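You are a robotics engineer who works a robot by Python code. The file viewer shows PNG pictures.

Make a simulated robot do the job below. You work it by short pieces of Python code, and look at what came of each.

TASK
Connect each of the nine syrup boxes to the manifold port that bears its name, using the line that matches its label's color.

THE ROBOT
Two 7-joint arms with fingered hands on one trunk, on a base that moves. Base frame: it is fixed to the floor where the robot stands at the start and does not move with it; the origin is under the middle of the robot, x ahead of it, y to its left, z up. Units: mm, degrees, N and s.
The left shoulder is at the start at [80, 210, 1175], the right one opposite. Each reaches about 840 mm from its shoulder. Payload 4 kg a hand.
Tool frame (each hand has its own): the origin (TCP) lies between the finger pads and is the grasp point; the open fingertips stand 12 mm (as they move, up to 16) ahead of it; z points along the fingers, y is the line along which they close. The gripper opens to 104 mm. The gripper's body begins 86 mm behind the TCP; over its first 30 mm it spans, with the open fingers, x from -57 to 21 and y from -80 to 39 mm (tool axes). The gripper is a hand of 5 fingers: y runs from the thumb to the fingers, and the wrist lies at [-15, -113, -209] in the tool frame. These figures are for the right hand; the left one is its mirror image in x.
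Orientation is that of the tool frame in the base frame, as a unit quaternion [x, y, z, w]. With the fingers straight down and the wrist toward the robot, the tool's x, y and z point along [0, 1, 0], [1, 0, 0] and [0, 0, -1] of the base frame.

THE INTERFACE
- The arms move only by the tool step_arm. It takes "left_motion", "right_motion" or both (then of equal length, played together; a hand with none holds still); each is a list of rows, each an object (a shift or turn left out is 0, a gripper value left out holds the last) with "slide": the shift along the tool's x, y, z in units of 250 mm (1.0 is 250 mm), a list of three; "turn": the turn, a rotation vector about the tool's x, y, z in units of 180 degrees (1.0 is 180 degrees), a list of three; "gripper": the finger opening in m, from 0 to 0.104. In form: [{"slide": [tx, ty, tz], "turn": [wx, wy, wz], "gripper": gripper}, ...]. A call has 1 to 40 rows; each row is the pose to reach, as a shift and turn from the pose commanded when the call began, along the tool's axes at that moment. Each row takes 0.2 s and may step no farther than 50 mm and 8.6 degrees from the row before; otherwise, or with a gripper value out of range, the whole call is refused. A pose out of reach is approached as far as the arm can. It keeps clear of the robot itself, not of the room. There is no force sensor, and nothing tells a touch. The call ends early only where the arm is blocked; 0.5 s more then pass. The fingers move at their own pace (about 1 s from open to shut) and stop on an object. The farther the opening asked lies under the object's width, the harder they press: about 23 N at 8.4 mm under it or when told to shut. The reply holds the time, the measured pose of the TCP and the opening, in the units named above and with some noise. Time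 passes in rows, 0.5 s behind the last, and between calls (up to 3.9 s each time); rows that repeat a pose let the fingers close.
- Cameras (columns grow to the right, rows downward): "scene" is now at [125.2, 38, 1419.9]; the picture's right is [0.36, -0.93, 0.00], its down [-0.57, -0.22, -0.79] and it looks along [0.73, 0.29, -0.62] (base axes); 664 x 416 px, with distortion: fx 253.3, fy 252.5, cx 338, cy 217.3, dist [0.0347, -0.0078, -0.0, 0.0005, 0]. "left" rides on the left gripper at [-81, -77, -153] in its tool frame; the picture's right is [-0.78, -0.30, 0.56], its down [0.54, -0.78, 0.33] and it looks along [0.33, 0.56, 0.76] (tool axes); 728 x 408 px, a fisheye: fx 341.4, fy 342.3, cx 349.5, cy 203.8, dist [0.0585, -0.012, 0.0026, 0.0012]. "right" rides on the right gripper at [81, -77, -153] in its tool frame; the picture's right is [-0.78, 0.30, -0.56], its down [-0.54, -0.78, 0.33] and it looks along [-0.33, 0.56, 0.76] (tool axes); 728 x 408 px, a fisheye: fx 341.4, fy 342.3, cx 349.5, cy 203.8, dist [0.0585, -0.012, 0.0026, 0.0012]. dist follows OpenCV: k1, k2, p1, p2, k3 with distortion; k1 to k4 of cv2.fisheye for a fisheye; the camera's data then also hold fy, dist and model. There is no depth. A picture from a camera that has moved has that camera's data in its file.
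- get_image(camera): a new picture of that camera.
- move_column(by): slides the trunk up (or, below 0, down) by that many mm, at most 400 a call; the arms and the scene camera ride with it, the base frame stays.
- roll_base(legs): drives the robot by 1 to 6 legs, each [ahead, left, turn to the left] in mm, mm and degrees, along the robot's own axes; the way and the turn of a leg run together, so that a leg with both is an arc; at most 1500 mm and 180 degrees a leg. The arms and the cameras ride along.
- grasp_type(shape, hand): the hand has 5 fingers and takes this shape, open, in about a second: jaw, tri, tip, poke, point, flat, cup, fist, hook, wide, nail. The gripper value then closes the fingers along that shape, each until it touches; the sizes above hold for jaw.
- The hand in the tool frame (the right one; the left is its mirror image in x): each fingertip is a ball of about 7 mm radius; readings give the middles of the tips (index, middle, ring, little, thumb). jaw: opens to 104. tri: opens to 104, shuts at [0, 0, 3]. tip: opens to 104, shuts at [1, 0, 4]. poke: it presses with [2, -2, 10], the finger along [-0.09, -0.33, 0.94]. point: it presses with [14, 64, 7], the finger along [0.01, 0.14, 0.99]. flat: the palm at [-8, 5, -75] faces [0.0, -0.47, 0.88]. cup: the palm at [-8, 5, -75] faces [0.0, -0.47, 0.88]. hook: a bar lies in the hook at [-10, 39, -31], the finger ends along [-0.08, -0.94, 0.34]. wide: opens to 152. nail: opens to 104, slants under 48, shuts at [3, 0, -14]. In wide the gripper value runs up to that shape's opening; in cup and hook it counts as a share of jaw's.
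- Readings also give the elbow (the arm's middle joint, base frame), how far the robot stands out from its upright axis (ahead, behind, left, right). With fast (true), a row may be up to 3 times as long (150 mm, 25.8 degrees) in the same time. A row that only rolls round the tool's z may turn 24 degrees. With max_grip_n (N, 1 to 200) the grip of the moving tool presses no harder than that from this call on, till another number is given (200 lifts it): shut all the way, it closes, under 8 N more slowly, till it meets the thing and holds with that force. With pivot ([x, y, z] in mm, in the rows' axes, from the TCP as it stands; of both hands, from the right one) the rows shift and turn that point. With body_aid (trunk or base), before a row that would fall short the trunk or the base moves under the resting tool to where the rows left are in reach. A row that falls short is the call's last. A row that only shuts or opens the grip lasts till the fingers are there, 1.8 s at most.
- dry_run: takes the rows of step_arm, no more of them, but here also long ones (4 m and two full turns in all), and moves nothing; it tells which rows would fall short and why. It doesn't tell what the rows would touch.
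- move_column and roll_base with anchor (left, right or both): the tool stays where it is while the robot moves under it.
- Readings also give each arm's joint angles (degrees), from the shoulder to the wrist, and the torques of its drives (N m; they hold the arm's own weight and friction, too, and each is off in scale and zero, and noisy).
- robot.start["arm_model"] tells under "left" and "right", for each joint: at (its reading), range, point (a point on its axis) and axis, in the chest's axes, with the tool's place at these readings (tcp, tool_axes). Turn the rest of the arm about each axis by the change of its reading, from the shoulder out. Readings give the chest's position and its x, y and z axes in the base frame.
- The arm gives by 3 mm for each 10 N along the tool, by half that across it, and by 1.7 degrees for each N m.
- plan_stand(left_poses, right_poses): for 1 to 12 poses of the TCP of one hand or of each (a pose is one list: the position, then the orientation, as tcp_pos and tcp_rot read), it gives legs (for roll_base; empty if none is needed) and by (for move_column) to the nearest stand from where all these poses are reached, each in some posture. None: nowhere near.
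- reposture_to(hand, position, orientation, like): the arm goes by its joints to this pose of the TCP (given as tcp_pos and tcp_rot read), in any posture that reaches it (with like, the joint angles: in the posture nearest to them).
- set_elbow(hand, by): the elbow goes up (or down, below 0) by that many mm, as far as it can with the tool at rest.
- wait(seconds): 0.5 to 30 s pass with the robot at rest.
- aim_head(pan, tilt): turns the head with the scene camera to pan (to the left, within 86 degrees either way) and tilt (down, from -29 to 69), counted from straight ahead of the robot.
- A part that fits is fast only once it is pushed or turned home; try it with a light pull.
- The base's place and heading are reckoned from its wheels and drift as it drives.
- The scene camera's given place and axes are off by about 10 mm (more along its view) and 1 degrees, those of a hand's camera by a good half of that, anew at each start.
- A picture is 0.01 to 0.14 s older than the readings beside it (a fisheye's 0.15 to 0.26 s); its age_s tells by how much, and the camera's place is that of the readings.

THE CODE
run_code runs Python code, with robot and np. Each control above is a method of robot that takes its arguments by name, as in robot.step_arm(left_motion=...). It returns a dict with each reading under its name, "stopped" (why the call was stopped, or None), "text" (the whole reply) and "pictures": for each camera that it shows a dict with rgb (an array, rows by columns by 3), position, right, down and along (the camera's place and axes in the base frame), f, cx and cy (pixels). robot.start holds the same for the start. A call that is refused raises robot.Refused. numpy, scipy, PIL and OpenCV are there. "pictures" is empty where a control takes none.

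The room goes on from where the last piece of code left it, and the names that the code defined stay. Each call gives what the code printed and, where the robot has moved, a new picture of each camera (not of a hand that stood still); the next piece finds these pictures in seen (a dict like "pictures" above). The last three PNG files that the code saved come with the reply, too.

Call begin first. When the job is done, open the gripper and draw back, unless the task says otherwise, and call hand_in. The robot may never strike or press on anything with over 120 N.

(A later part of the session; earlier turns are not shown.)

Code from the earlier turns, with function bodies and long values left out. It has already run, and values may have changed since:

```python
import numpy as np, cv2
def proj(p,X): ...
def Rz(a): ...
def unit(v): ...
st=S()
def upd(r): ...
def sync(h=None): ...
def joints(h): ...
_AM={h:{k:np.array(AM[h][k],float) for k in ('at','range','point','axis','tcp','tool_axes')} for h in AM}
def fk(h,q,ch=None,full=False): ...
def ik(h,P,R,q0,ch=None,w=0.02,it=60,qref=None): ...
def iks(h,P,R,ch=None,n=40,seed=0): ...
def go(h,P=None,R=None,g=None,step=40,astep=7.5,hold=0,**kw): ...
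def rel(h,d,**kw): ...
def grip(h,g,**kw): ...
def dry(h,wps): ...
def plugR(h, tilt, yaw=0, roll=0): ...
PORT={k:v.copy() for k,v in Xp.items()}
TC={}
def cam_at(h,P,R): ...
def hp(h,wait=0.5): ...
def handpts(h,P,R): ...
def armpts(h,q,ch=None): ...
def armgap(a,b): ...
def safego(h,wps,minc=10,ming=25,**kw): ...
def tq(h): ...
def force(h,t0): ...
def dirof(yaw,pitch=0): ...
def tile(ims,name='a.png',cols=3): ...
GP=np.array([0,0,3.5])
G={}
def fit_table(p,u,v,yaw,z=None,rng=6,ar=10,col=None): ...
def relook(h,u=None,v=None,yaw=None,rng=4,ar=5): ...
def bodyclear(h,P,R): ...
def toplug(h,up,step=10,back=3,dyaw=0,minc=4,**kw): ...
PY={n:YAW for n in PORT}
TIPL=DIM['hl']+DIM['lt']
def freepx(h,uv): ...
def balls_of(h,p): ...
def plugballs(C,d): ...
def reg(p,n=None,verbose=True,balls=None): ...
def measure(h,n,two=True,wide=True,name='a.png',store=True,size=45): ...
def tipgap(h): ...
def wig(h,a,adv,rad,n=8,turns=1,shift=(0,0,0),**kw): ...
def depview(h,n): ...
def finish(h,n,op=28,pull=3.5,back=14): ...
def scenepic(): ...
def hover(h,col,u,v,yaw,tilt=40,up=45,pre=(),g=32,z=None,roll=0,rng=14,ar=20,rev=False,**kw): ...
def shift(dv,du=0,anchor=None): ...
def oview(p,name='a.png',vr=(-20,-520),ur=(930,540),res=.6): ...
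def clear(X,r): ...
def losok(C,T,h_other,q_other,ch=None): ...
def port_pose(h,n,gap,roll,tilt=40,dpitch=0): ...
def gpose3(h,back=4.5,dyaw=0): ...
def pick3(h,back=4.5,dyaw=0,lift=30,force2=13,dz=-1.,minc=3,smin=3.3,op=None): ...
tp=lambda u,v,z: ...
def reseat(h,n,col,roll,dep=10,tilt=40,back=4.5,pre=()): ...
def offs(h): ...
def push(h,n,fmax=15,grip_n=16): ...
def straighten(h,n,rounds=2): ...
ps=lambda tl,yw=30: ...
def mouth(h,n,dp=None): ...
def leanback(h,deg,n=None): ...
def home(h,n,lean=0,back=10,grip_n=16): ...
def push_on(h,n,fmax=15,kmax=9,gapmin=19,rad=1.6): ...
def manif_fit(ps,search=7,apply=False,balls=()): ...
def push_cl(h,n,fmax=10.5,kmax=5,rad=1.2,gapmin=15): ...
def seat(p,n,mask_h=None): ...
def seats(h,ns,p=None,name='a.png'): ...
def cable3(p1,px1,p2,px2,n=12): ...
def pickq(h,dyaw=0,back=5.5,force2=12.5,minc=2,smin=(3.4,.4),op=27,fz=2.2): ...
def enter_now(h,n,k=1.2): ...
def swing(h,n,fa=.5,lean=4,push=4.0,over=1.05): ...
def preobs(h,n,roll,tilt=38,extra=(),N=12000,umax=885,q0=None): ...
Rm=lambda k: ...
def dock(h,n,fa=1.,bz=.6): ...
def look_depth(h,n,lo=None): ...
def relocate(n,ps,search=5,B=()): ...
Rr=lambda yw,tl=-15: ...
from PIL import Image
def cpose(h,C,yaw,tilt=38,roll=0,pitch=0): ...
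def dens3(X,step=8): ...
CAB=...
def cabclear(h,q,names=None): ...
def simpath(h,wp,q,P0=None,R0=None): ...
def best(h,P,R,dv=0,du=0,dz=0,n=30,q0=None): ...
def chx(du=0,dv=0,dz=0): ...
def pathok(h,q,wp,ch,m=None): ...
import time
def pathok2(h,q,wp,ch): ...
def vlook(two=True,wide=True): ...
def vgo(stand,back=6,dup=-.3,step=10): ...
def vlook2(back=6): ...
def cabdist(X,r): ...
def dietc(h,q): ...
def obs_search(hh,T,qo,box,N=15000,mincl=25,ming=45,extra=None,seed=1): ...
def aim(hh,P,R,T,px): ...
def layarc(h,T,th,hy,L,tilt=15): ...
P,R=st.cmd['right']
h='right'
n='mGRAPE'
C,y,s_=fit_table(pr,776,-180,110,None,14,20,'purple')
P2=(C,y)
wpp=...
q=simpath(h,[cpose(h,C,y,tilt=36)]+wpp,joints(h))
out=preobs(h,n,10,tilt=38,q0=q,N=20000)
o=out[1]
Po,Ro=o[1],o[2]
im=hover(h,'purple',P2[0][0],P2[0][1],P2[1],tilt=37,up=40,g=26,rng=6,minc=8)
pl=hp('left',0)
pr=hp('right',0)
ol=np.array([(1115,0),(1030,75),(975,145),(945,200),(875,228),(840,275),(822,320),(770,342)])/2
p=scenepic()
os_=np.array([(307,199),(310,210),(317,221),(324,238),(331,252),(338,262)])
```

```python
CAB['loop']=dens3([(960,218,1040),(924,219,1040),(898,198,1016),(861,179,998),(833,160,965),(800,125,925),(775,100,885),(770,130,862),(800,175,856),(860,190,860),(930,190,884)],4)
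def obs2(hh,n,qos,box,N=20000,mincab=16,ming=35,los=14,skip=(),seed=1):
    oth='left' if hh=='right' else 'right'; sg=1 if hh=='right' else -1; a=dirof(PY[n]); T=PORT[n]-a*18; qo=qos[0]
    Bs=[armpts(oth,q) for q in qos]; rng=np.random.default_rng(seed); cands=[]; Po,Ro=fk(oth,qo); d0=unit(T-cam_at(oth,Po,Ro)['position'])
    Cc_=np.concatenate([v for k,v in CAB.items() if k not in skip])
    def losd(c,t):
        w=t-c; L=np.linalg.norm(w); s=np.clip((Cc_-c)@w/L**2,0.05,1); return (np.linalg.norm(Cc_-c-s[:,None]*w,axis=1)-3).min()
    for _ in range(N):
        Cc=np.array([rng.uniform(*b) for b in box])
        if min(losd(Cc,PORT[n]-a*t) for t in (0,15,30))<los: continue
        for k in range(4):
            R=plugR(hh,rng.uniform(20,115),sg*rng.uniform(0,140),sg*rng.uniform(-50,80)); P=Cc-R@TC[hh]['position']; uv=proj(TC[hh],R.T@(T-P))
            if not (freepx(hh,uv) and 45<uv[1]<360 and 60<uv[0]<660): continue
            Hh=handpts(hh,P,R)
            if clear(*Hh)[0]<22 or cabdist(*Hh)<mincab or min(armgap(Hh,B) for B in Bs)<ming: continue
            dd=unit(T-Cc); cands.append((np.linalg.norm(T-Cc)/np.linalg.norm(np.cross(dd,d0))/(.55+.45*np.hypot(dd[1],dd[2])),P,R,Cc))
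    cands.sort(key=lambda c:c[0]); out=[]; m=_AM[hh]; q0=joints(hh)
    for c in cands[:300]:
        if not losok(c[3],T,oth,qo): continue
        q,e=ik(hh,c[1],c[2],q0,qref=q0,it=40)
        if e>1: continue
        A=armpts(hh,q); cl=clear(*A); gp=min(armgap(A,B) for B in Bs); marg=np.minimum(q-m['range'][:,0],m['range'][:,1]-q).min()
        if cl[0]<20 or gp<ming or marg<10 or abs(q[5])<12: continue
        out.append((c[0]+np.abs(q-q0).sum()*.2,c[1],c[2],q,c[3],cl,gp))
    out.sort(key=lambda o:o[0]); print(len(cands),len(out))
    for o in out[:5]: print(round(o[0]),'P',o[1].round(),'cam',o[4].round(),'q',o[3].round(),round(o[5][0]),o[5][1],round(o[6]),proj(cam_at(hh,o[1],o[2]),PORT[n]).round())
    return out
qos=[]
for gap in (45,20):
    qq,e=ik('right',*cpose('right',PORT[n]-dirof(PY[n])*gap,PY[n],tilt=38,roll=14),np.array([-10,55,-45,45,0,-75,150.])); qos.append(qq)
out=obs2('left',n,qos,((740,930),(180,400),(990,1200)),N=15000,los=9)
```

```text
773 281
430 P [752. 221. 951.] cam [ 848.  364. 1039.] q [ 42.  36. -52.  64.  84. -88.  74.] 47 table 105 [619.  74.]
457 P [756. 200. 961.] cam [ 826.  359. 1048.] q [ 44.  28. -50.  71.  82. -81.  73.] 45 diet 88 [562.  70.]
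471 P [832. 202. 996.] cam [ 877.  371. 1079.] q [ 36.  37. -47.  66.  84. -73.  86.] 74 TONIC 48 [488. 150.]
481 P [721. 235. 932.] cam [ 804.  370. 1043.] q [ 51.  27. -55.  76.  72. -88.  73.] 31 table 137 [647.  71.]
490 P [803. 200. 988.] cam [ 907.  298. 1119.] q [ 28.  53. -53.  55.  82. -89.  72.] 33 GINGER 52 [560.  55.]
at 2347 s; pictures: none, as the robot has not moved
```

```python
o=out[2]; Po,Ro=o[1]+[-4,12,4],o[2]; simpath('left',[(Po+[-30,20,10],Ro),(Po,Ro)],joints('left'))
safego('left',[(Po+[-30,20,10],Ro),(Po,Ro)],minc=20,step=20)
pl=reg(hp('left'),n); Image.fromarray(pl['rgb']).resize((1456,816),Image.LANCZOS).save('l.png')
x=manif_fit([pl,hp('right',0)])
```

```text
[ 798.  234. 1010.] [ 46.  33. -48.  75.  81. -80.  87.] 0.0 (50, 'diet', 0) (30.5, 'yellow', 3)
[ 828.  214. 1000.] [ 38.  37. -47.  67.  84. -75.  86.] 0.2 (78, 'TONIC', 13) (19.4, 'yellow', 9)
left clear (57, 'diet', 0) gap 385 ikerr 0.0 marg 29 q [ 38.  37. -47.  67.  84. -75.  86.] OK
 reg left 9 seen [ 0.5 -0.4  0.9  0.1 -0.  -0. ];[['CRAN', 'GINGER', 'LEMON', 'mCOLA', 'mGINGER', 'mGRAPE', 'mICED', 'mLEMON', 'mTONIC'], ['ICED', 'SOUR', 'mCRAN', 'mSOUR']]
manifold du,dv,dyaw [0.24 0.09 0.06] res 0.16 cams [[-0.3 -0.1 -0.  -0.   0.1  0.1]
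 [ 3.4  0.9  2.5  0.2 -0.4 -0.1]]
at 2350 s; pictures: scene, left, l.png
```

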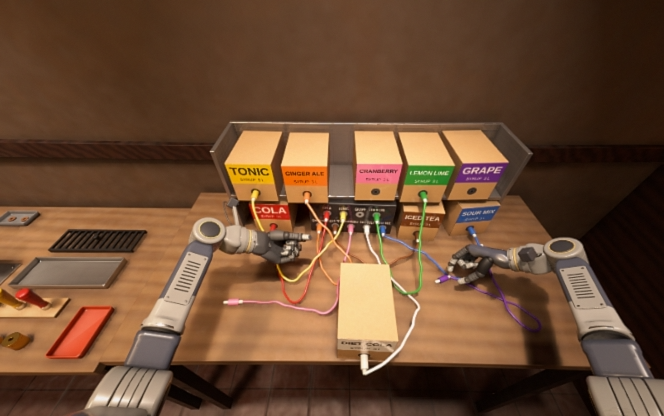

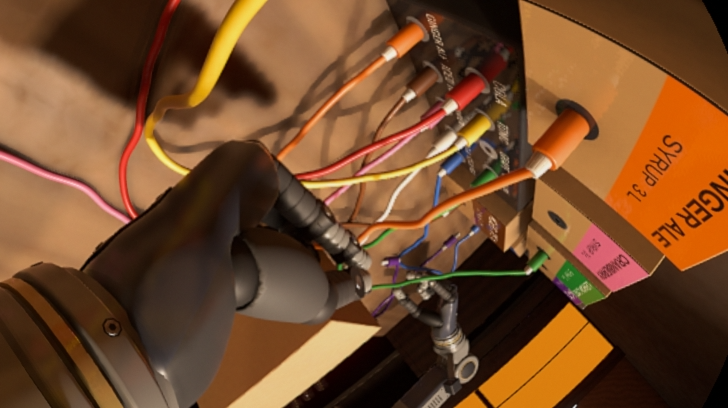

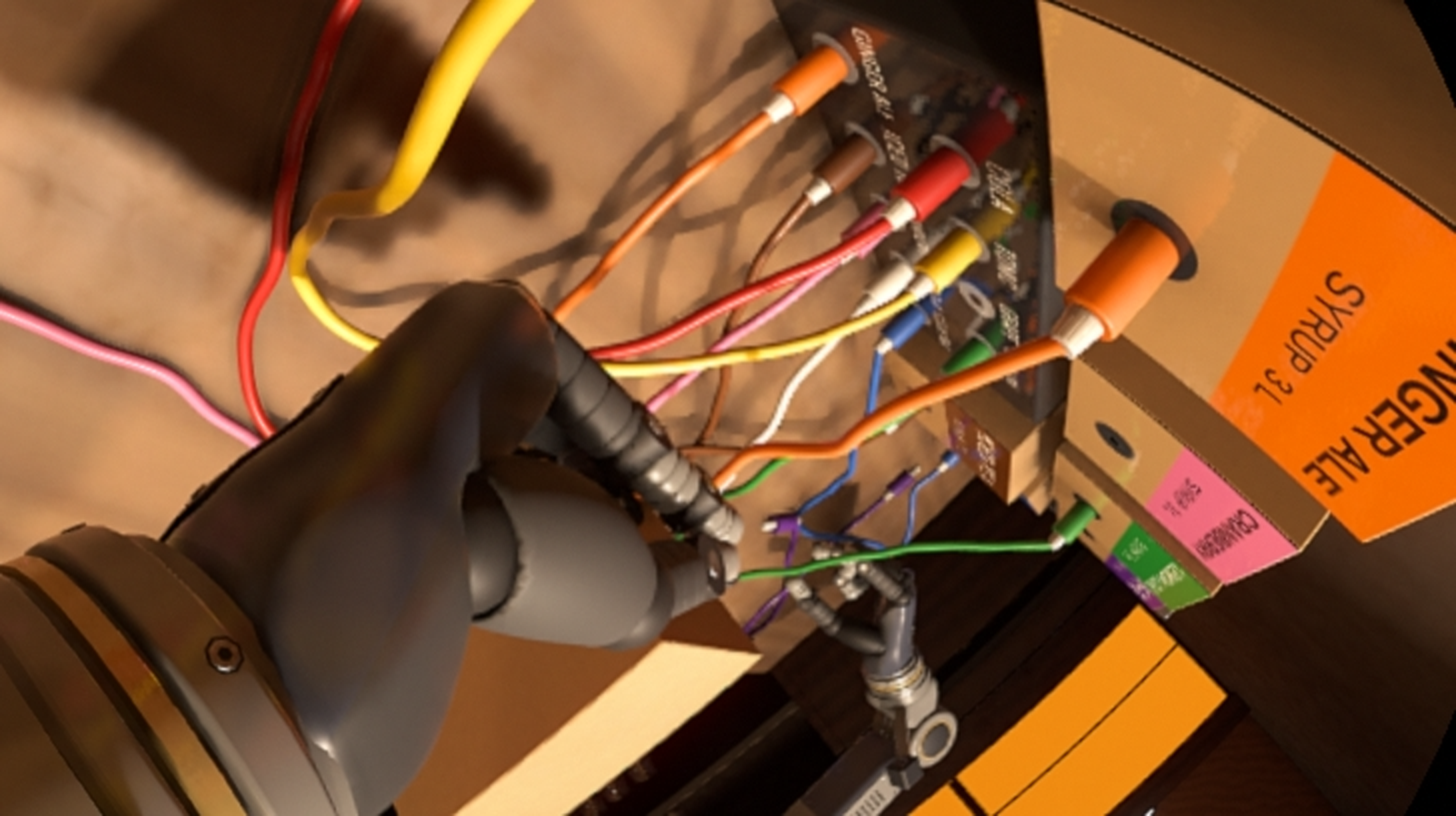

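```python
h='right'; g=G[h]; relook(h)
ok=pickq(h,back=5.5,force2=11.5,op=25); print(ok)
if ok:
    P,R=st.cmd[h]; P1,R1=port_pose(h,n,16,14,tilt=38)
    wp=[(P+[0,0,35],R),cpose(h,(785,-165,975),100,tilt=36),cpose(h,(795,-85,1030),75,tilt=37,roll=8),cpose(h,(860,25,1015),30,tilt=38,roll=14)]
    ok=safego(h,wp,minc=3,step=25,astep=8); print(offs(h))
```

```text
plug [ 777.77 -182.11  860.5 ] 111.4 score [5.27 1.39] tool-cmd [ 3.59  1.26 -1.74] [ 3.14  1.02 -3.  ]
plug [ 777.36 -182.18  860.5 ] 111.6 score [5.13 1.31] tool-cmd [ 2.52  1.93 -3.19] [ 2.1   1.5  -3.84]
plug [ 776.21 -182.19  860.5 ] 111.1 score [5.33 1.38] tool-cmd [ 1.16  0.72 -1.48] [ 2.5   0.16 -1.78]
F [ 0.31  0.42 -2.77] tips above axis -0.8 back 6.5 Ct [5.69 0.68 6.8 ]
gaps 25.8 {'out': -1.0, 'back': 5.3, 'skew': 2.6, 'gap': 25.7, 'mid': np.float64(-56.4)}
True
right clear (24, 'table', 0) gap 149 ikerr 0.0 marg 30 q [ 27.  46. -63.  92.  10. -85. 116.] OK
{'out': -0.7, 'back': 4.9, 'skew': 0.8, 'gap': 26.2, 'mid': np.float64(-57.8)}
at 2365 s; pictures: scene, right
```

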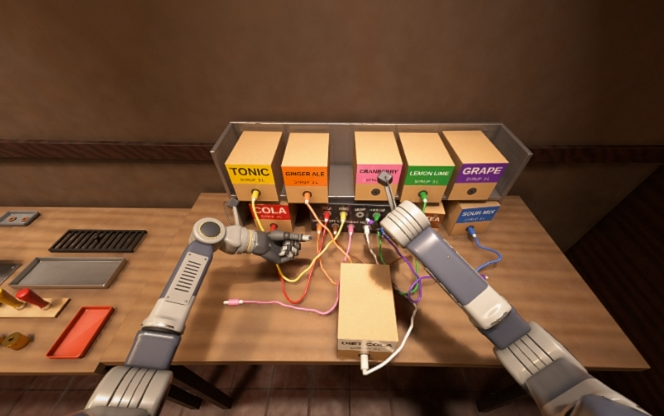

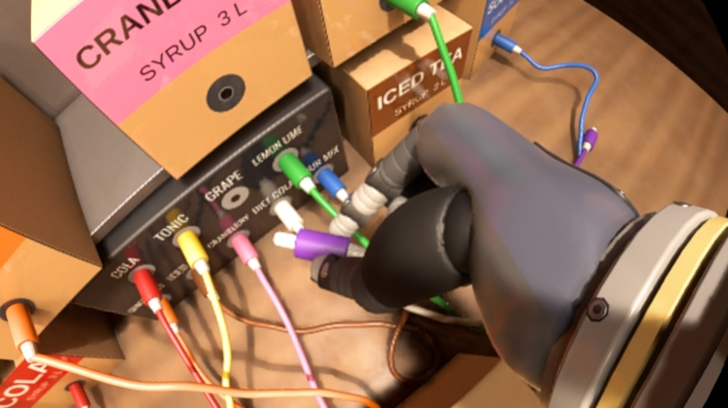

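```python
ok=safego(h,[(P1+[-12,0,16],R1),(P1,R1)],minc=3,step=20,astep=7); print(offs(h))
if ok: measure(h,n)
```

```text
right clear (31, 'manif', 1) gap 56 ikerr 0.0 marg 19 q [ -5.  54. -53.  51.   0. -88. 153.] OK
{'out': -0.6, 'back': 4.1, 'skew': 1.6, 'gap': 25.6, 'mid': np.float64(-58.0)}
 reg right 6 seen [-0.3 -0.5  2.1 -0.1 -0.  -0.1]; reg left 9 seen [ 0.2 -0.5  0.7  0.1  0.1 -0. ];
tip-port [-13.32   3.77  -4.61] yaw/pitch 4.6 4.3 score [5.42, 4.59] Ct [ 4.7  -2.16  9.51] dt [ 0.83 -0.07  0.56] w 5.5
at 2369 s; pictures: scene, right, a.png
```

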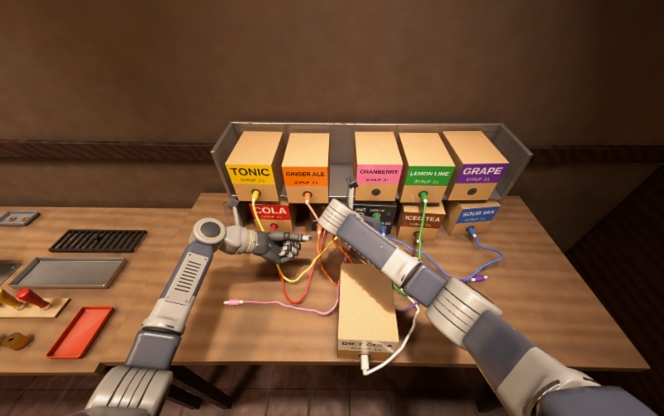

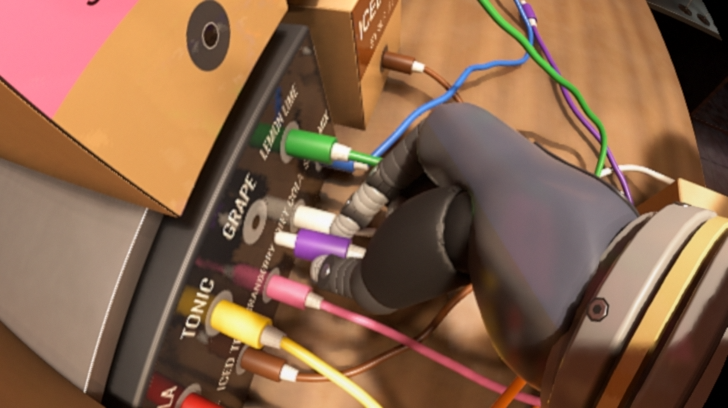

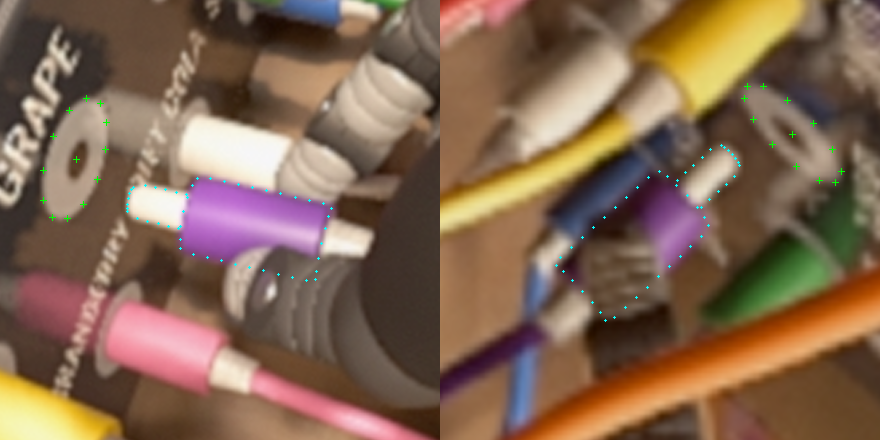

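```python
ok=dock(h,n); print(ok)
if ok: print(home(h,n,grip_n=13))
```

```text
turn share 1.0 final clearance (13.552692665262839, 'CRAN', 6) 58
 reg right 6 seen [-0.3 -1.4  1.2 -0.4 -0.  -0.1]; reg left 8 seen [ 0.5 -0.3  0.8  0.1  0.  -0. ];
tip-port [-7.03  0.14  2.02] yaw/pitch -0.3 -0.7 score [5.3, 3.86] Ct [ 4.58 -2.37  8.99] dt [ 0.82 -0.07  0.56] w 5.5
 reg right 7 seen [-0.2 -2.7  1.4 -0.2 -0.  -0. ]; reg left 8 seen [ 0.5 -0.4  0.7  0.1  0.  -0. ];
tip-port [-4.91  0.99  1.08] yaw/pitch -0.6 -1.3 score [5.38, 3.75] Ct [ 4.56 -2.37  8.97] dt [ 0.82 -0.06  0.57] w 5.5
enter [2.68 0.05 0.01]
 reg right 4 TARGET NOT SEEN [ 0.3 -2.3  2.  -0.3 -0.1 -0.1]; reg left 8 seen [ 0.6 -0.4  0.6  0.1  0.  -0. ];
tip-port [3.92 0.43 3.1 ] yaw/pitch 1.5 9.3 score [5.4, 3.76] Ct [ 4.3  -1.93 10.78] dt [ 0.9  -0.14  0.42] w 5.0
swing clearance (24.670622968930772, 'manif', 0)
swung [4.71 0.26 3.43] (5.8, 63.9, 5.0)
{'out': 5.9, 'back': 4.9, 'skew': -1.4, 'gap': 25.2, 'mid': np.float64(-58.6)}
True
clearance (12.168777702429718, 'manif', 0)
0 [ 7.2 -1.   1.1] (5.8, 67.4, 5.6) 25.3 -1.3
1 [10.9 -0.6  2.1] (7.5, 65.5, 8.0) 24.1 0.4
2 [12.8 -0.6  2.5] (7.8, 64.5, 8.8) 25.3 -0.5
3 [12.7 -0.9  2.6] (8.2, 61.3, 10.0) 25.3 -0.5
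4 [-1.8  2.3 -5.4] (7.0, 44.0, 17.9) 11.0 0.6
False
at 2390 s; pictures: scene, right, a.png
```

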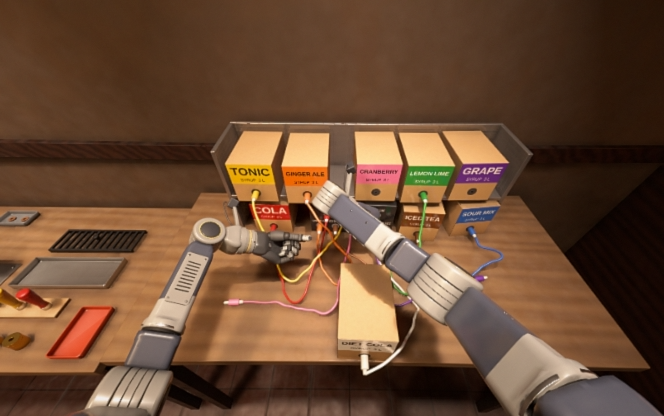

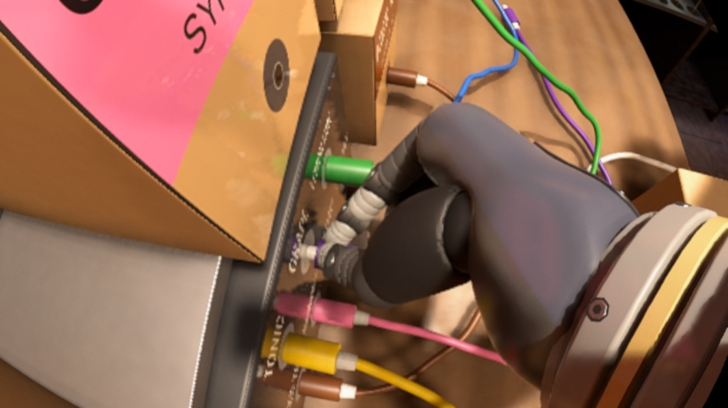

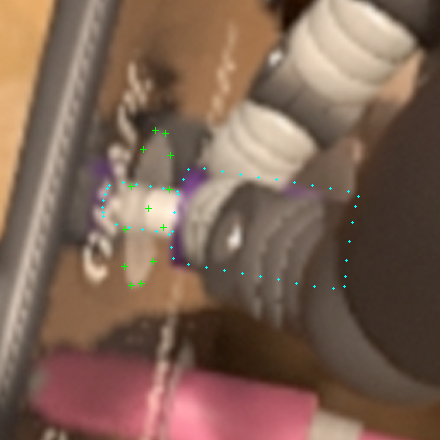

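```python
a=dirof(PY[n]); rel(h,-a*4+[0,0,5]); grip(h,26,max_grip_n=7); rel(h,-a*16+[0,0,2],step=8)
pr=hp(h); pl=hp('left',0)
x=manif_fit([pr,pl],balls=list(balls_of(h,pr))+plugballs(PORT[n]-a*21,a),apply=True); a=dirof(PY[n])
g['depmax']=0; print(look_depth(h,n,2)); C=PORT[n]+a*(g['dep']-TIPL); P,R=g['pd']['T']; g['Ct']=R.T@(C-P); g['dt']=R.T@a
measure(h,n,wide=False,size=36)
```

```text
[['CRAN', 'mCRAN', 'mGRAPE', 'mLEMON', 'mTONIC'], ['CRAN', 'GINGER', 'LEMON', 'mCOLA', 'mGINGER', 'mGRAPE', 'mICED', 'mTONIC']]
manifold du,dv,dyaw [ 0.26 -0.3   0.01] res 0.14 cams [[ 0.2 -1.8  0.9 -0.1 -0.2  0.1]
 [ 0.7 -0.6  1.2  0.1  0.   0. ]]
(6.8, 58.5, -3.1)
 reg right 6 seen [-0.1 -2.   1.1 -0.2 -0.1  0. ]; reg left 8 seen [ 0.8 -0.5  0.9  0.1  0.  -0. ];
tip-port [7.29 0.15 0.3 ] yaw/pitch -0.7 4.3 score [5.65, 4.31] Ct [ 6.53  0.5  25.93] dt [ 0.83 -0.11  0.54] w 25.9
at 2394 s; pictures: scene, right, a.png
```

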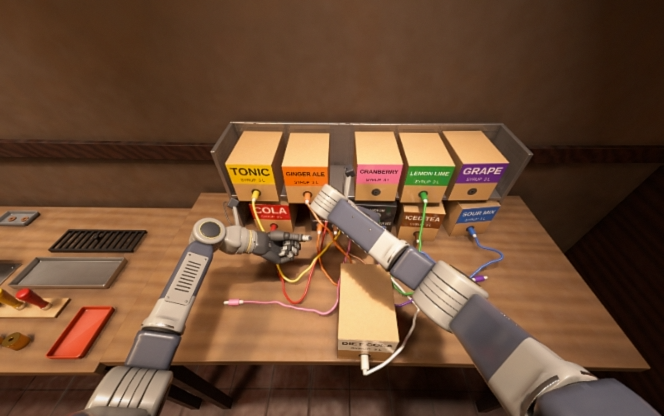

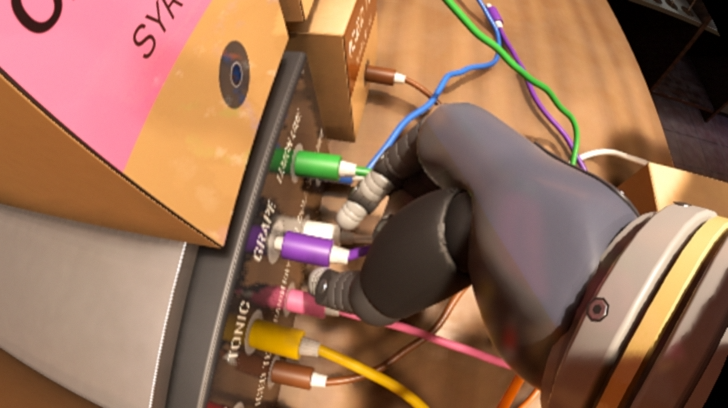

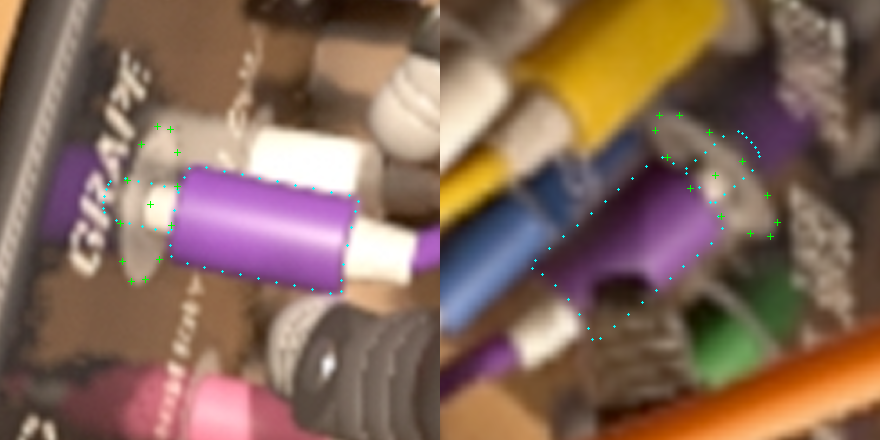

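```python
def regrip2(h,n,roll,tilt=38,back=5.,grip_n=14,dz=-.8):
    g=G[h]; a=dirof(PY[n]); Cw,dw=g['Cw'].copy(),g['dw'].copy(); R=plugR(h,tilt,PY[n],roll); tgt=Cw-dw*back+[0,0,dz]
    off=g['ps'][0]['T'][0]-st.cmd[h][0]; P=tgt-R@GP; print(bodyclear(h,P,R)[0])
    go(h,P-off,R,step=5,astep=3)
    for it in range(2):
        d=look_depth(h,n,2); Pt,Rt=g['pd']['T']; err=tgt-(Pt+Rt@GP); print('before closing',d,err)
        if np.linalg.norm(err)<1.2: break
        rel(h,err); Pt=Pt+err
    g['t0']=tq(h); grip(h,0,max_grip_n=7); grip(h,0,max_grip_n=grip_n); g['Ct'],g['dt']=Rt.T@(Cw-Pt),Rt.T@dw; print(force(h,g['t0']),offs(h))
    lat=dw-a*(dw@a); lever=back+TIPL-min(6,g['dep'])
    return lat*lever
sh=regrip2(h,n,10); print(sh); rel(h,sh*.9)
for k in range(6):
    F=force(h,g['t0']); lat=F-a*(F@a); adv=float(np.clip((11.5-F@a)/1.7,-1,3.))
    wig(h,a,adv,1.4,shift=-np.clip(lat*.35,-1.2,1.2)); F=force(h,g['t0']); d=look_depth(h,n,4); o_=offs(h); print(k,F.round(1),d,o_)
    if d[0]>=12.5 or tipgap(h)<20 or abs(o_['skew'])>9: break
tile([depview(h,n)])
```

```text
(23.637138417458573, 'manif', 0)
before closing (6.8, 62.4, 20.6) [0.42 0.26 0.73]
[1.45 0.52 0.44] {'out': -1.2, 'back': 4.7, 'skew': 6.8, 'gap': 25.2, 'mid': np.float64(-56.8)}
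[-0.02 -0.3   1.96]
0 [ 5.5 -0.5  0.9] (7.0, 63.2, 8.2) {'out': -1.4, 'back': 6.0, 'skew': 4.0, 'gap': 26.1, 'mid': np.float64(-60.0)}
1 [ 9.5 -0.3  0.7] (8.0, 64.1, 9.6) {'out': -1.3, 'back': 5.7, 'skew': 5.3, 'gap': 25.4, 'mid': np.float64(-60.0)}
2 [ 9.1 -1.6  1.4] (10.0, 52.9, 10.0) {'out': -0.8, 'back': 3.8, 'skew': 5.6, 'gap': 25.9, 'mid': np.float64(-60.0)}
3 [ 9.  -1.2  1.1] (11.8, 42.0, 11.4) {'out': -0.5, 'back': 3.7, 'skew': 5.1, 'gap': 24.8, 'mid': np.float64(-60.0)}
4 [10.  -1.7  2.2] (13.2, 34.6, 12.8) {'out': 0.4, 'back': 3.0, 'skew': 2.5, 'gap': 24.8, 'mid': np.float64(-60.0)}
at 2411 s; pictures: scene, right, a.png
```

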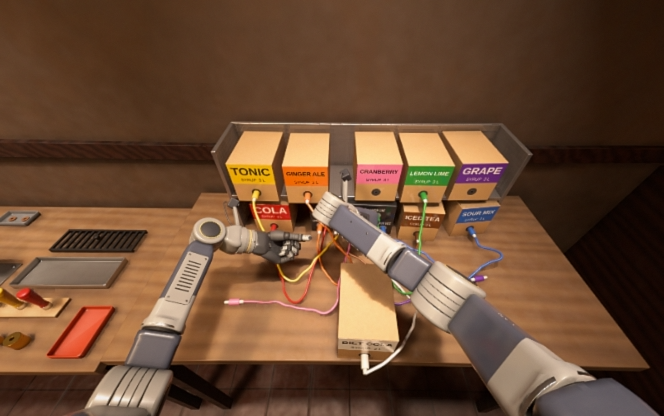

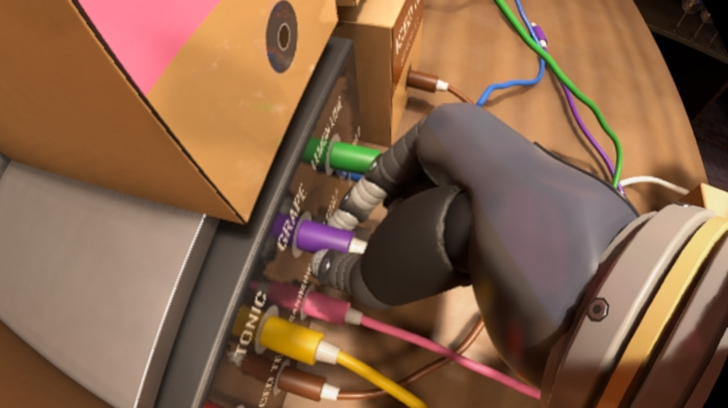

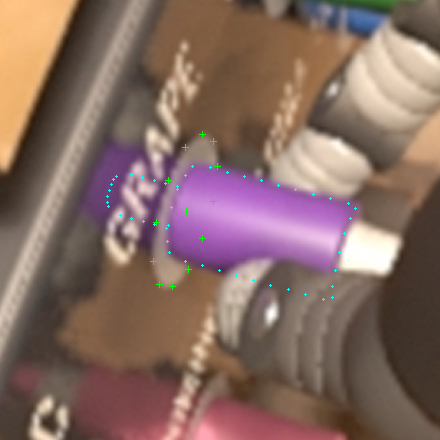

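```python
print(finish(h,n,op=25,back=12))
seats('right',['mGRAPE','mLEMON','mTONIC','mCRAN','mCOLA','mICED'])
P,R=st.cmd[h]
safego(h,[(P+[-12,0,35],R),(P+[-45,-10,110],R),cpose(h,(800,-150,1130),40,tilt=35,roll=10),cpose(h,(740,-300,1040),70,tilt=32)],minc=5,step=25,g=27)
pr=hp(h); p=scenepic(); oview(p,'b.png',vr=(520,-520),ur=(980,500),res=.8)
```

```text
pull [-7.34 -2.85  1.  ] depth (13.2, 36.7, 9.9)
free depth (12.8, 36.8, -3.4)
True
mGRAPE front (12.75, 39.7) rear (12.0, 5.0) True
mLEMON front (12.25, 33.1) rear (11.75, 5.1) True
mTONIC front (13.0, 41.1) rear (12.25, 4.2) True
mCRAN front (12.75, 17.4) rear (12.5, 3.3) True
mCOLA front (10.0, 29.6) rear (6.25, 2.6) False
mICED front (12.75, 13.2) rear (12.0, 4.3) True
right clear (23, 'manif', 1) gap 58 ikerr 0.0 marg 6 q [ 80.  44. -47.  86.  65. -79.   7.] OK
at 2425 s; pictures: scene, right, a.png, b.png
```

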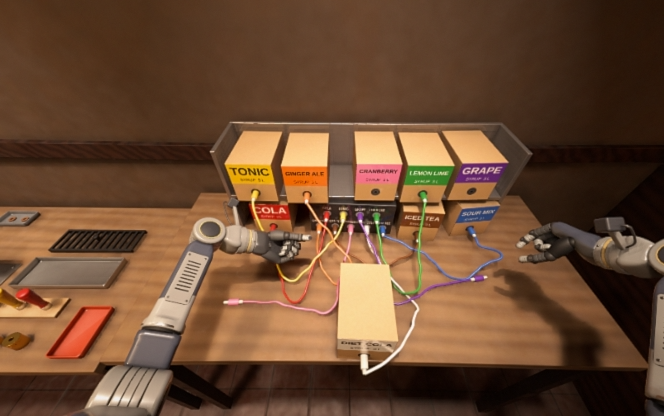

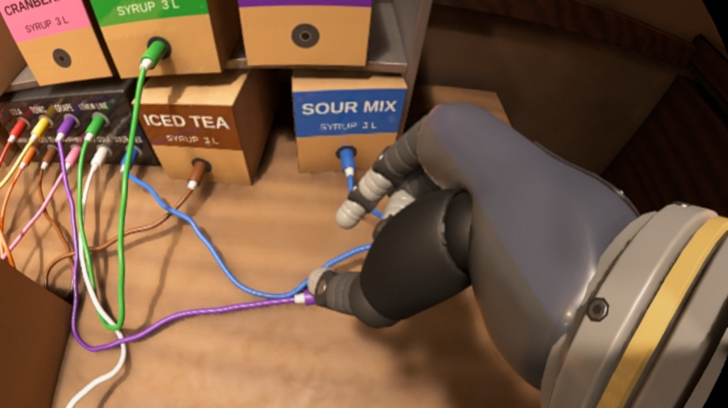

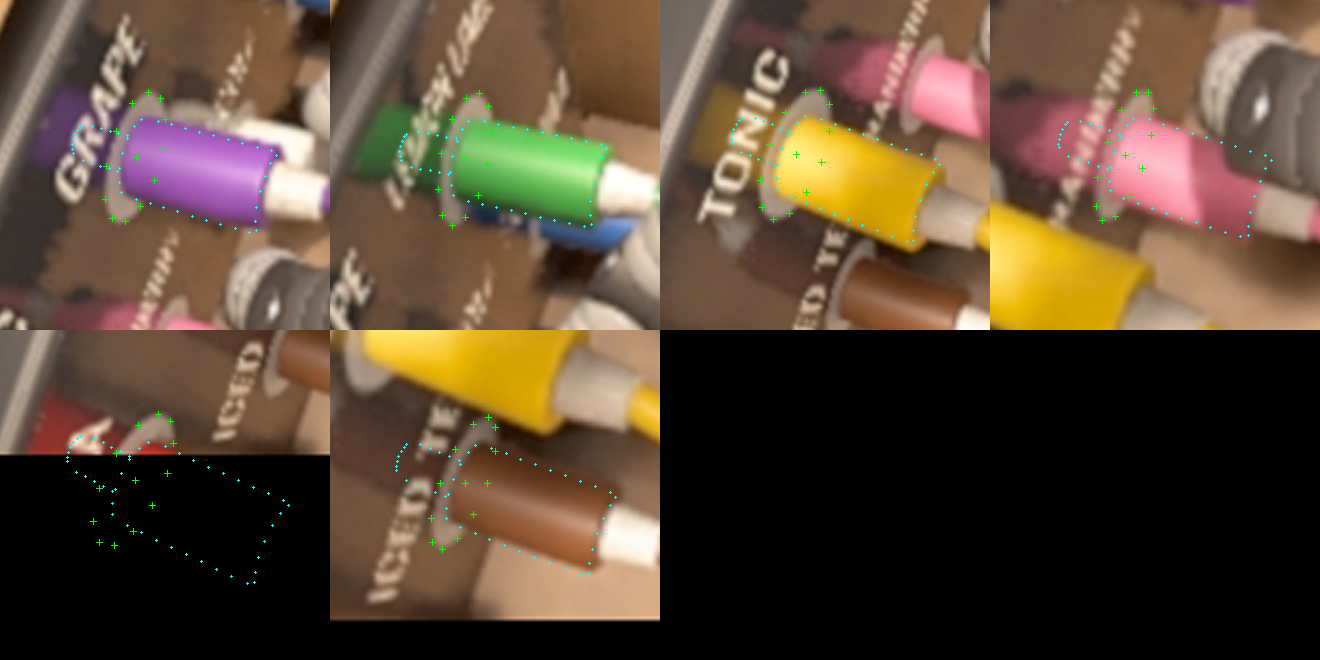

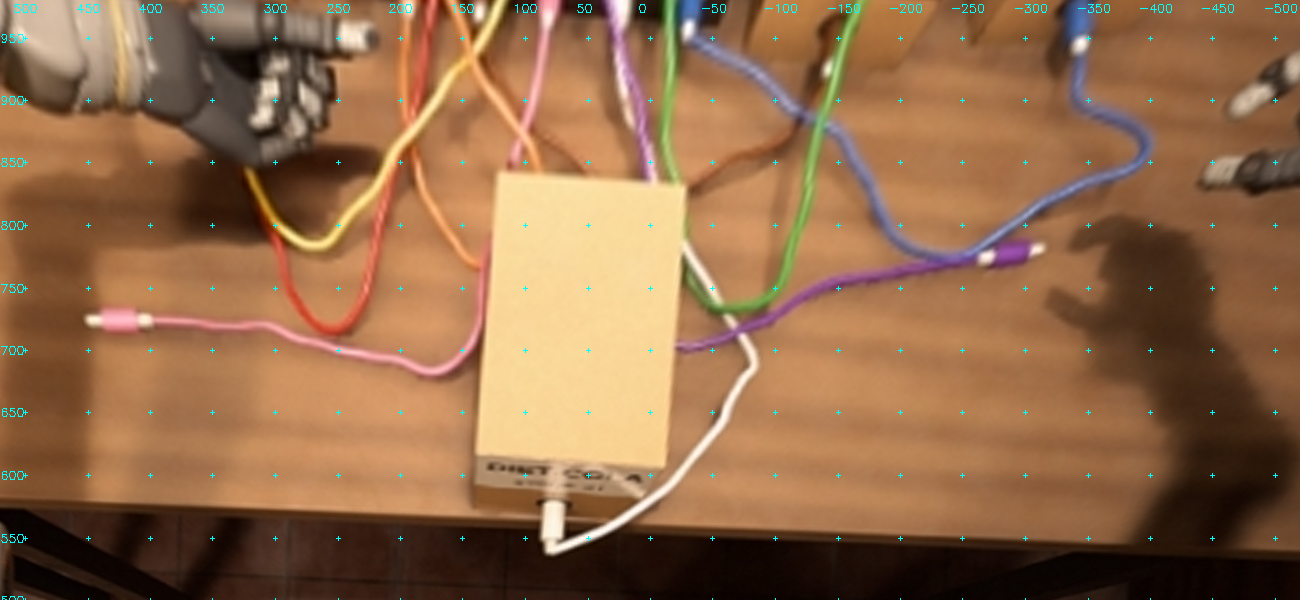

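```python
CAB['purple']=dens3([(968,54,944),(929,57,944),(860,35,925),(780,10,895),(700,-10,880),(720,-90,870),(760,-160,858),(772,-260,858)])
h='left'; P,R=st.cmd[h]
safego(h,[(P+[-35,30,15],R),(P+[-90,150,40],R),cpose(h,(720,430,990),-90,tilt=20)],minc=20,g=27)
pl=hp(h); C,y,s_=fit_table(pl,724,425,90,None,14,20,'pink'); print(C,y,s_); K2=(C,y)
tail=C-dirof(y)*28
wp=[cpose(h,tail+dirof(yy)*26+[0,0,2],yy-180,tilt=15) for yy in (y,70,50,30,8)]
simpath(h,wp,joints(h)); print(dry(h,wp)[:300])
```

```text
left clear (96, 'TONIC', 13) gap 438 ikerr 0.0 marg 15 q [ 81.  29. -61. 106.  50. -82.   3.] OK
[723.35 422.41 860.5 ] 91.67302505152848 (np.float64(3.711454327380176), np.float32(1.0433731))
[723. 421. 866.] [ 92.  13. -73.  95.  35. -66. -12.] 0.0 (2, 'table', 0) (113.1, 'yellow', 2)
[733. 420. 866.] [ 79.  29. -71.  84.  57. -67. -28.] 0.0 (2, 'table', 0) (94.8, 'yellow', 2)
[741. 415. 866.] [ 68.  39. -68.  71.  72. -73. -46.] 0.0 (2, 'table', 0) (77.5, 'yellow', 2)
[747. 408. 866.] [ 57.  47. -66.  58.  82. -80. -64.] 0.0 (2, 'table', 0) (63.3, 'yellow', 2)
[751. 398. 866.] [ 44.  54. -66.  44.  87. -89. -83.] 0.0 (2, 'table', 0) (49.3, 'yellow', 4)
every row is in reach
left fingertips at the last pose, as now bent (base frame): [[596.0, 597.0, 863.0], [604.0, 629.0, 911.0], [619.0, 640.0, 915.0], [629.0, 646.0, 917.0], [577.0, 635.0, 864.0]]
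at 2430 s; pictures: scene, left
```

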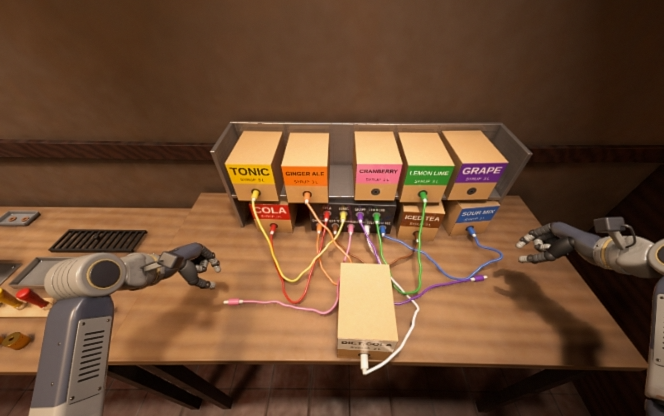

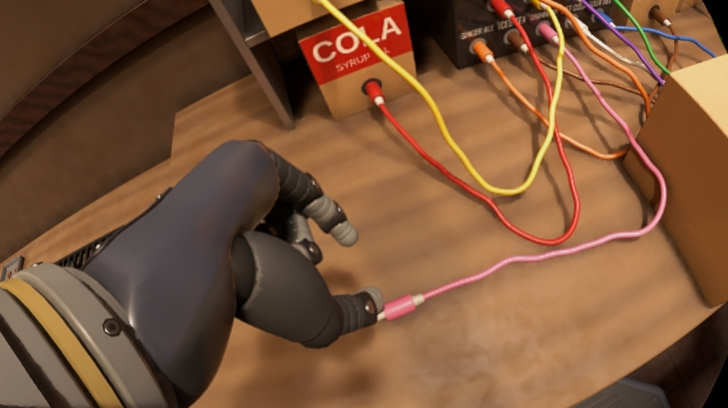

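```python
im=hover(h,'pink',K2[0][0],K2[0][1],K2[1],tilt=15,up=35,g=27,rev=True,rng=6); g=G[h]
toplug(h,12,back=1,minc=2); relook(h); t0=tq(h); toplug(h,0,step=4,back=1,minc=2); print(force(h,t0))
grip(h,0,max_grip_n=7); print(round(tipgap(h),1))
if tipgap(h)>22:
    P,R=st.cmd[h]; tail=g['C']-dirof(g['yaw'])*28-(g['T'][0]-g['p']['raw']['cmd'][0]); tail[2]=P[2]
    wp=[(P+[0,0,2],R)]+[(tail+Rz(-k)@(P-tail)+[0,0,2],Rz(-k)@R) for k in np.linspace(10,g['yaw']+3,9)]
    if safego(h,wp,minc=-2,step=10,astep=7):
        rel(h,[0,0,-2]); grip(h,28); grip(h,28); rel(h,[0,0,50],step=12)
```

```text
left clear (35, 'table', 0) gap 409 ikerr 0.0 marg 11 q [ 96.  10. -75. 103.  32. -73. -11.] OK
plug [722.46 421.87 860.5 ] 90.3 score [3.72 0.97] tool-cmd [ 2.71 -1.11  3.43] [ 2.36 -1.63  2.42]
plug [722.37 421.19 860.5 ] 90.4 score [3.84 0.94] tool-cmd [ 0.59 -1.54  2.63] [ 0.14 -0.96  0.35]
[ 1.06 -0.82 -3.26]
30.1
left clear (-1, 'table', 0) gap 409 ikerr 0.0 marg 19 q [ 38.  56. -65.  38.  86. -94. -93.] OK
at 2444 s; pictures: scene, left
```

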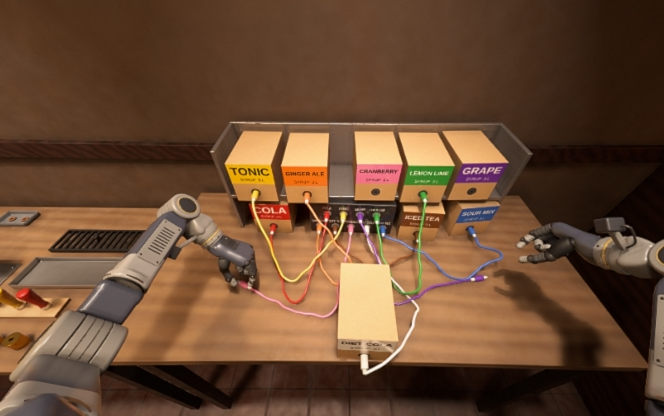

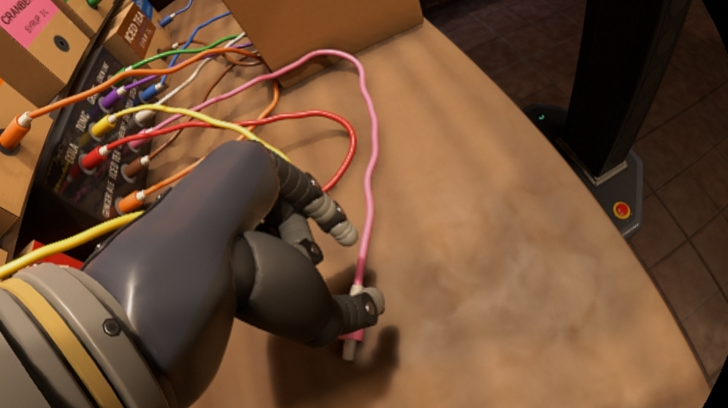

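```python
safego(h,[cpose(h,(770,415,960),-110,tilt=15)],minc=15)
pl=hp(h); oview(pl,'a.png',vr=(520,100),ur=(900,600),res=.4)
```

```text
left clear (51, 'table', 0) gap 461 ikerr 0.0 marg 18 q [ 67.  40. -60.  88.  60. -76. -15.] OK
at 2447 s; pictures: scene, left, a.png
```

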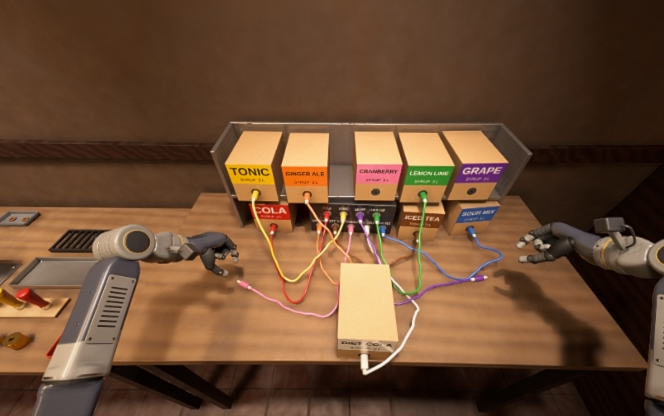

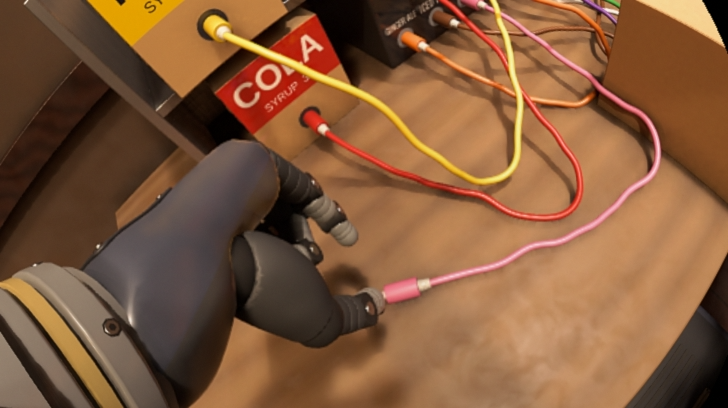

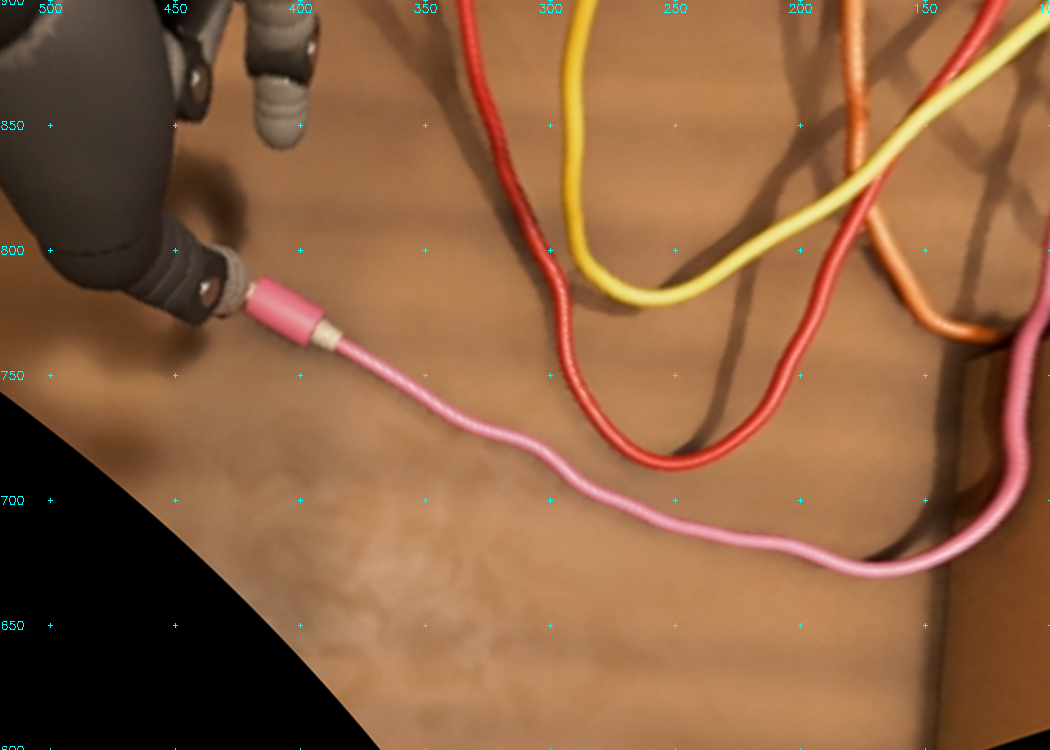

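```python
C,y,s_=fit_table(pl,775,406,60,None,8,12,'pink'); print(C,y,s_); K2=(C,y); n='CRAN'; t_=time.time()
wpk=[cpose(h,C+[0,0,40],y,tilt=36),cpose(h,(770,340,1010),45,tilt=36,roll=-15),cpose(h,(810,200,1100),15,tilt=38,roll=-35),cpose(h,(890,60,1070),-5,tilt=40,roll=-48),cpose(h,PORT[n]-dirof(PY[n])*45,PY[n],tilt=40,roll=-50),cpose(h,PORT[n]-dirof(PY[n])*20,PY[n],tilt=40,roll=-50)]
for du,dv,dz in ((0,-100,0),(0,-200,0),(20,-280,-40)):
    ch=chx(du,dv,dz); P,R=cpose(h,C,y,tilt=36); seenq=[]
    for mg,q,el in iks(h,P,R,ch,n=24):
        if mg<5 or np.hypot(*(el-ch[0])[:2])<200 or clear(*[x[7:] for x in armpts(h,q,ch)])[0]<8 or any(abs(q-s).max()<40 for s in seenq): continue
        seenq.append(q); qf,we,wm,wc,wel=pathok2(h,q,wpk,ch); print(du,dv,dz,round(mg),q.round(),el.round(),'->',qf.round(),round(we,1),round(wm),round(wc[0]),wc[1:])
print(time.time()-t_)
for P,R in [cpose(h,C,y,tilt=36)]+wpk: print(round(cabdist(*handpts(h,P,R))),end=' ')
```

```text
[774.55 405.25 860.5 ] 59.31676786048002 (np.float64(3.80854521832124), np.float32(0.9901268))
0 -100 0 40 [-29.  57.  92.  48.  62.  75. -23.] [ 551.  105. 1132.] -> [-50.  84.  96.  59. 104.  53. -77.] 0.0 33 8 ('CRAN', 0)
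0 -100 0 17 [-13.  37.  25.  48. 118.  98. -23.] [ 503.  202. 1044.] -> [-42.  61.  48.  59. 142.  73. -61.] 0.0 7 8 ('CRAN', 0)
0 -100 0 14 [ -29.   58.   94.   48. -120.  -74.  158.] [ 553.  104. 1137.] -> [-50.  82.  91.  59. -71. -55. 104.] 0.0 17 8 ('CRAN', 0)
0 -100 0 12 [-21.  75. 135.  48.   9.  63.  -5.] [ 611.  127. 1232.] -> [-49. 123. 132. 103.  27.  22. -51.] 32.6 1 20 ('table', 0)
0 -100 0 8 [   4.   36.  -10.   48.  -39. -105.  164.] [ 503.  261. 1040.] -> [  -3.   30.   -4.   85.  -43. -114.  142.] 11.6 1 20 ('table', 0)
0 -200 0 33 [ -8.  42.  47.  46.  99.  82. -32.] [ 531.  105. 1064.] -> [-41.  66.  68.  68. 137.  72. -83.] 0.0 18 8 ('CRAN', 0)
0 -200 0 31 [-13.  68. 116.  45.  30.  59. -20.] [ 612.   65. 1189.] -> [-33. 123. 132. 105.  52.  18. -90.] 45.4 1 20 ('table', 0)
0 -200 0 23 [ -15.   54.   82.   45. -111.  -70.  149.] [ 568.   63. 1114.] -> [-44.  79.  89.  68. -60. -62.  88.] 0.0 26 8 ('CRAN', 0)
0 -200 0 22 [  9.  37.   6.  46. 128.  93. -27.] [ 508.  170. 1043.] -> [-30.  53.  38.  68. 157.  81. -70.] 3.6 1 8 ('CRAN', 0)
0 -200 0 16 [ 16.  37. -10.  45. -42. -96. 156.] [ 504.  196. 1044.] -> [-13.  48.   6.  68.  -3. -84. 124.] 3.4 1 8 ('CRAN', 0)
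20 -280 -40 37 [ -7.  51.  71.  53. -99. -68. 135.] [ 589.   20. 1062.] -> [-38.  80.  83.  78. -55. -74.  76.] 0.0 29 8 ('CRAN', 0)
20 -280 -40 32 [ -5.  73. 115.  53.  28.  50. -31.] [ 649.   19. 1175.] -> [-19. 123. 129. 103.  43.  19. -89.] 38.8 1 20 ('table', 0)
20 -280 -40 18 [ 37.  40. -32.  53. -29. -97. 149.] [ 505.  184. 1014.] -> [  35.   38.  -21.  101.  -16. -114.  119.] 9.3 1 13 ('diet', 16)
20 -280 -40 6 [ 41.  42. -42.  53. 158.  99. -28.] [ 503.  202. 1022.] -> [ 35.  38. -20. 101. 163. 114. -62.] 9.1 1 18 ('diet', 15)
9.66269564628601
18 38 72 100 80 66 64
at 2447 s; pictures: none, as the robot has not moved
```

```python
safego('left',[cpose(h,(760,480,1100),-30,tilt=30)],minc=20)
safego('right',[cpose('right',(760,-200,1120),60,tilt=32)],minc=20)
shift(-215); print(joints('left').round(),joints('right').round())
qos=[]
for gap in (45,20):
    qq,e=ik('left',*cpose('left',PORT[n]-dirof(PY[n])*gap,PY[n],tilt=40,roll=-50),np.array([-5,48,-10,70,10,-84,130.])); qos.append(qq)
print(qos[1].round())
out=obs2('right',n,qos,((790,930),(-300,-110),(1040,1220)),N=12000,los=14,mincab=20)
P,R=cpose(h,K2[0],K2[1],tilt=35)
for q0 in ([16,37,-10,45,-42,-96,156],[5,37,15,45,-60,-92,153]):
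    q,e=ik(h,P,R,np.array(q0,float)); print(q.round(),e,dietc(h,q),cabclear(h,q)); qk=q
```

```text
left clear (109, 'table', 0) gap 448 ikerr 0.0 marg 17 q [ 62.  37. -49. 119.  13. -98.  72.] OK
right clear (164, 'LEMON', 2) gap 454 ikerr 0.0 marg 28 q [ 71.  48. -49. 108.  51. -84.  44.] OK
rereg [13, 11, 6] [-2.43 -3.02 -0.14] res 0.21
chest [ 258.59  -70.63 1292.5 ]
[ 61.  38. -49. 120.  13. -99.  72.] [ 72.  47. -49. 108.  51. -84.  43.]
[ -2.  48. -10.  68.   7. -84. 129.]
1347 299
256 P [ 813.  -28. 1039.] cam [ 896. -136. 1159.] q [ 10.  57. -45.  57.  74. -87. 105.] 27 LEMON 48 [92. 63.]
257 P [ 812.  -16. 1040.] cam [ 883. -141. 1151.] q [ 12.  52. -45.  61.  76. -80. 100.] 36 LEMON 43 [125.  37.]
258 P [ 795.  -26. 1038.] cam [ 882. -138. 1152.] q [ 12.  54. -46.  61.  76. -87. 105.] 36 LEMON 57 [72. 33.]
269 P [ 815.  -17. 1021.] cam [ 863. -119. 1163.] q [ 10.  52. -48.  70.  58. -82. 119.] 57 diet 44 [89. 91.]
270 P [ 792.  -29. 1037.] cam [ 866. -161. 1138.] q [ 17.  48. -46.  67.  79. -80. 102.] 48 diet 64 [90. 38.]
[ 17.  39. -10.  43. -41. -94. 154.] 0.001597301358776475 (27, 16) (17.4, 'yellow', 10)
[  6.  40.  15.  43. -58. -89. 150.] 0.0036965382998982665 (11, 16) (17.4, 'yellow', 10)
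at 2454 s; pictures: scene, right, left
```

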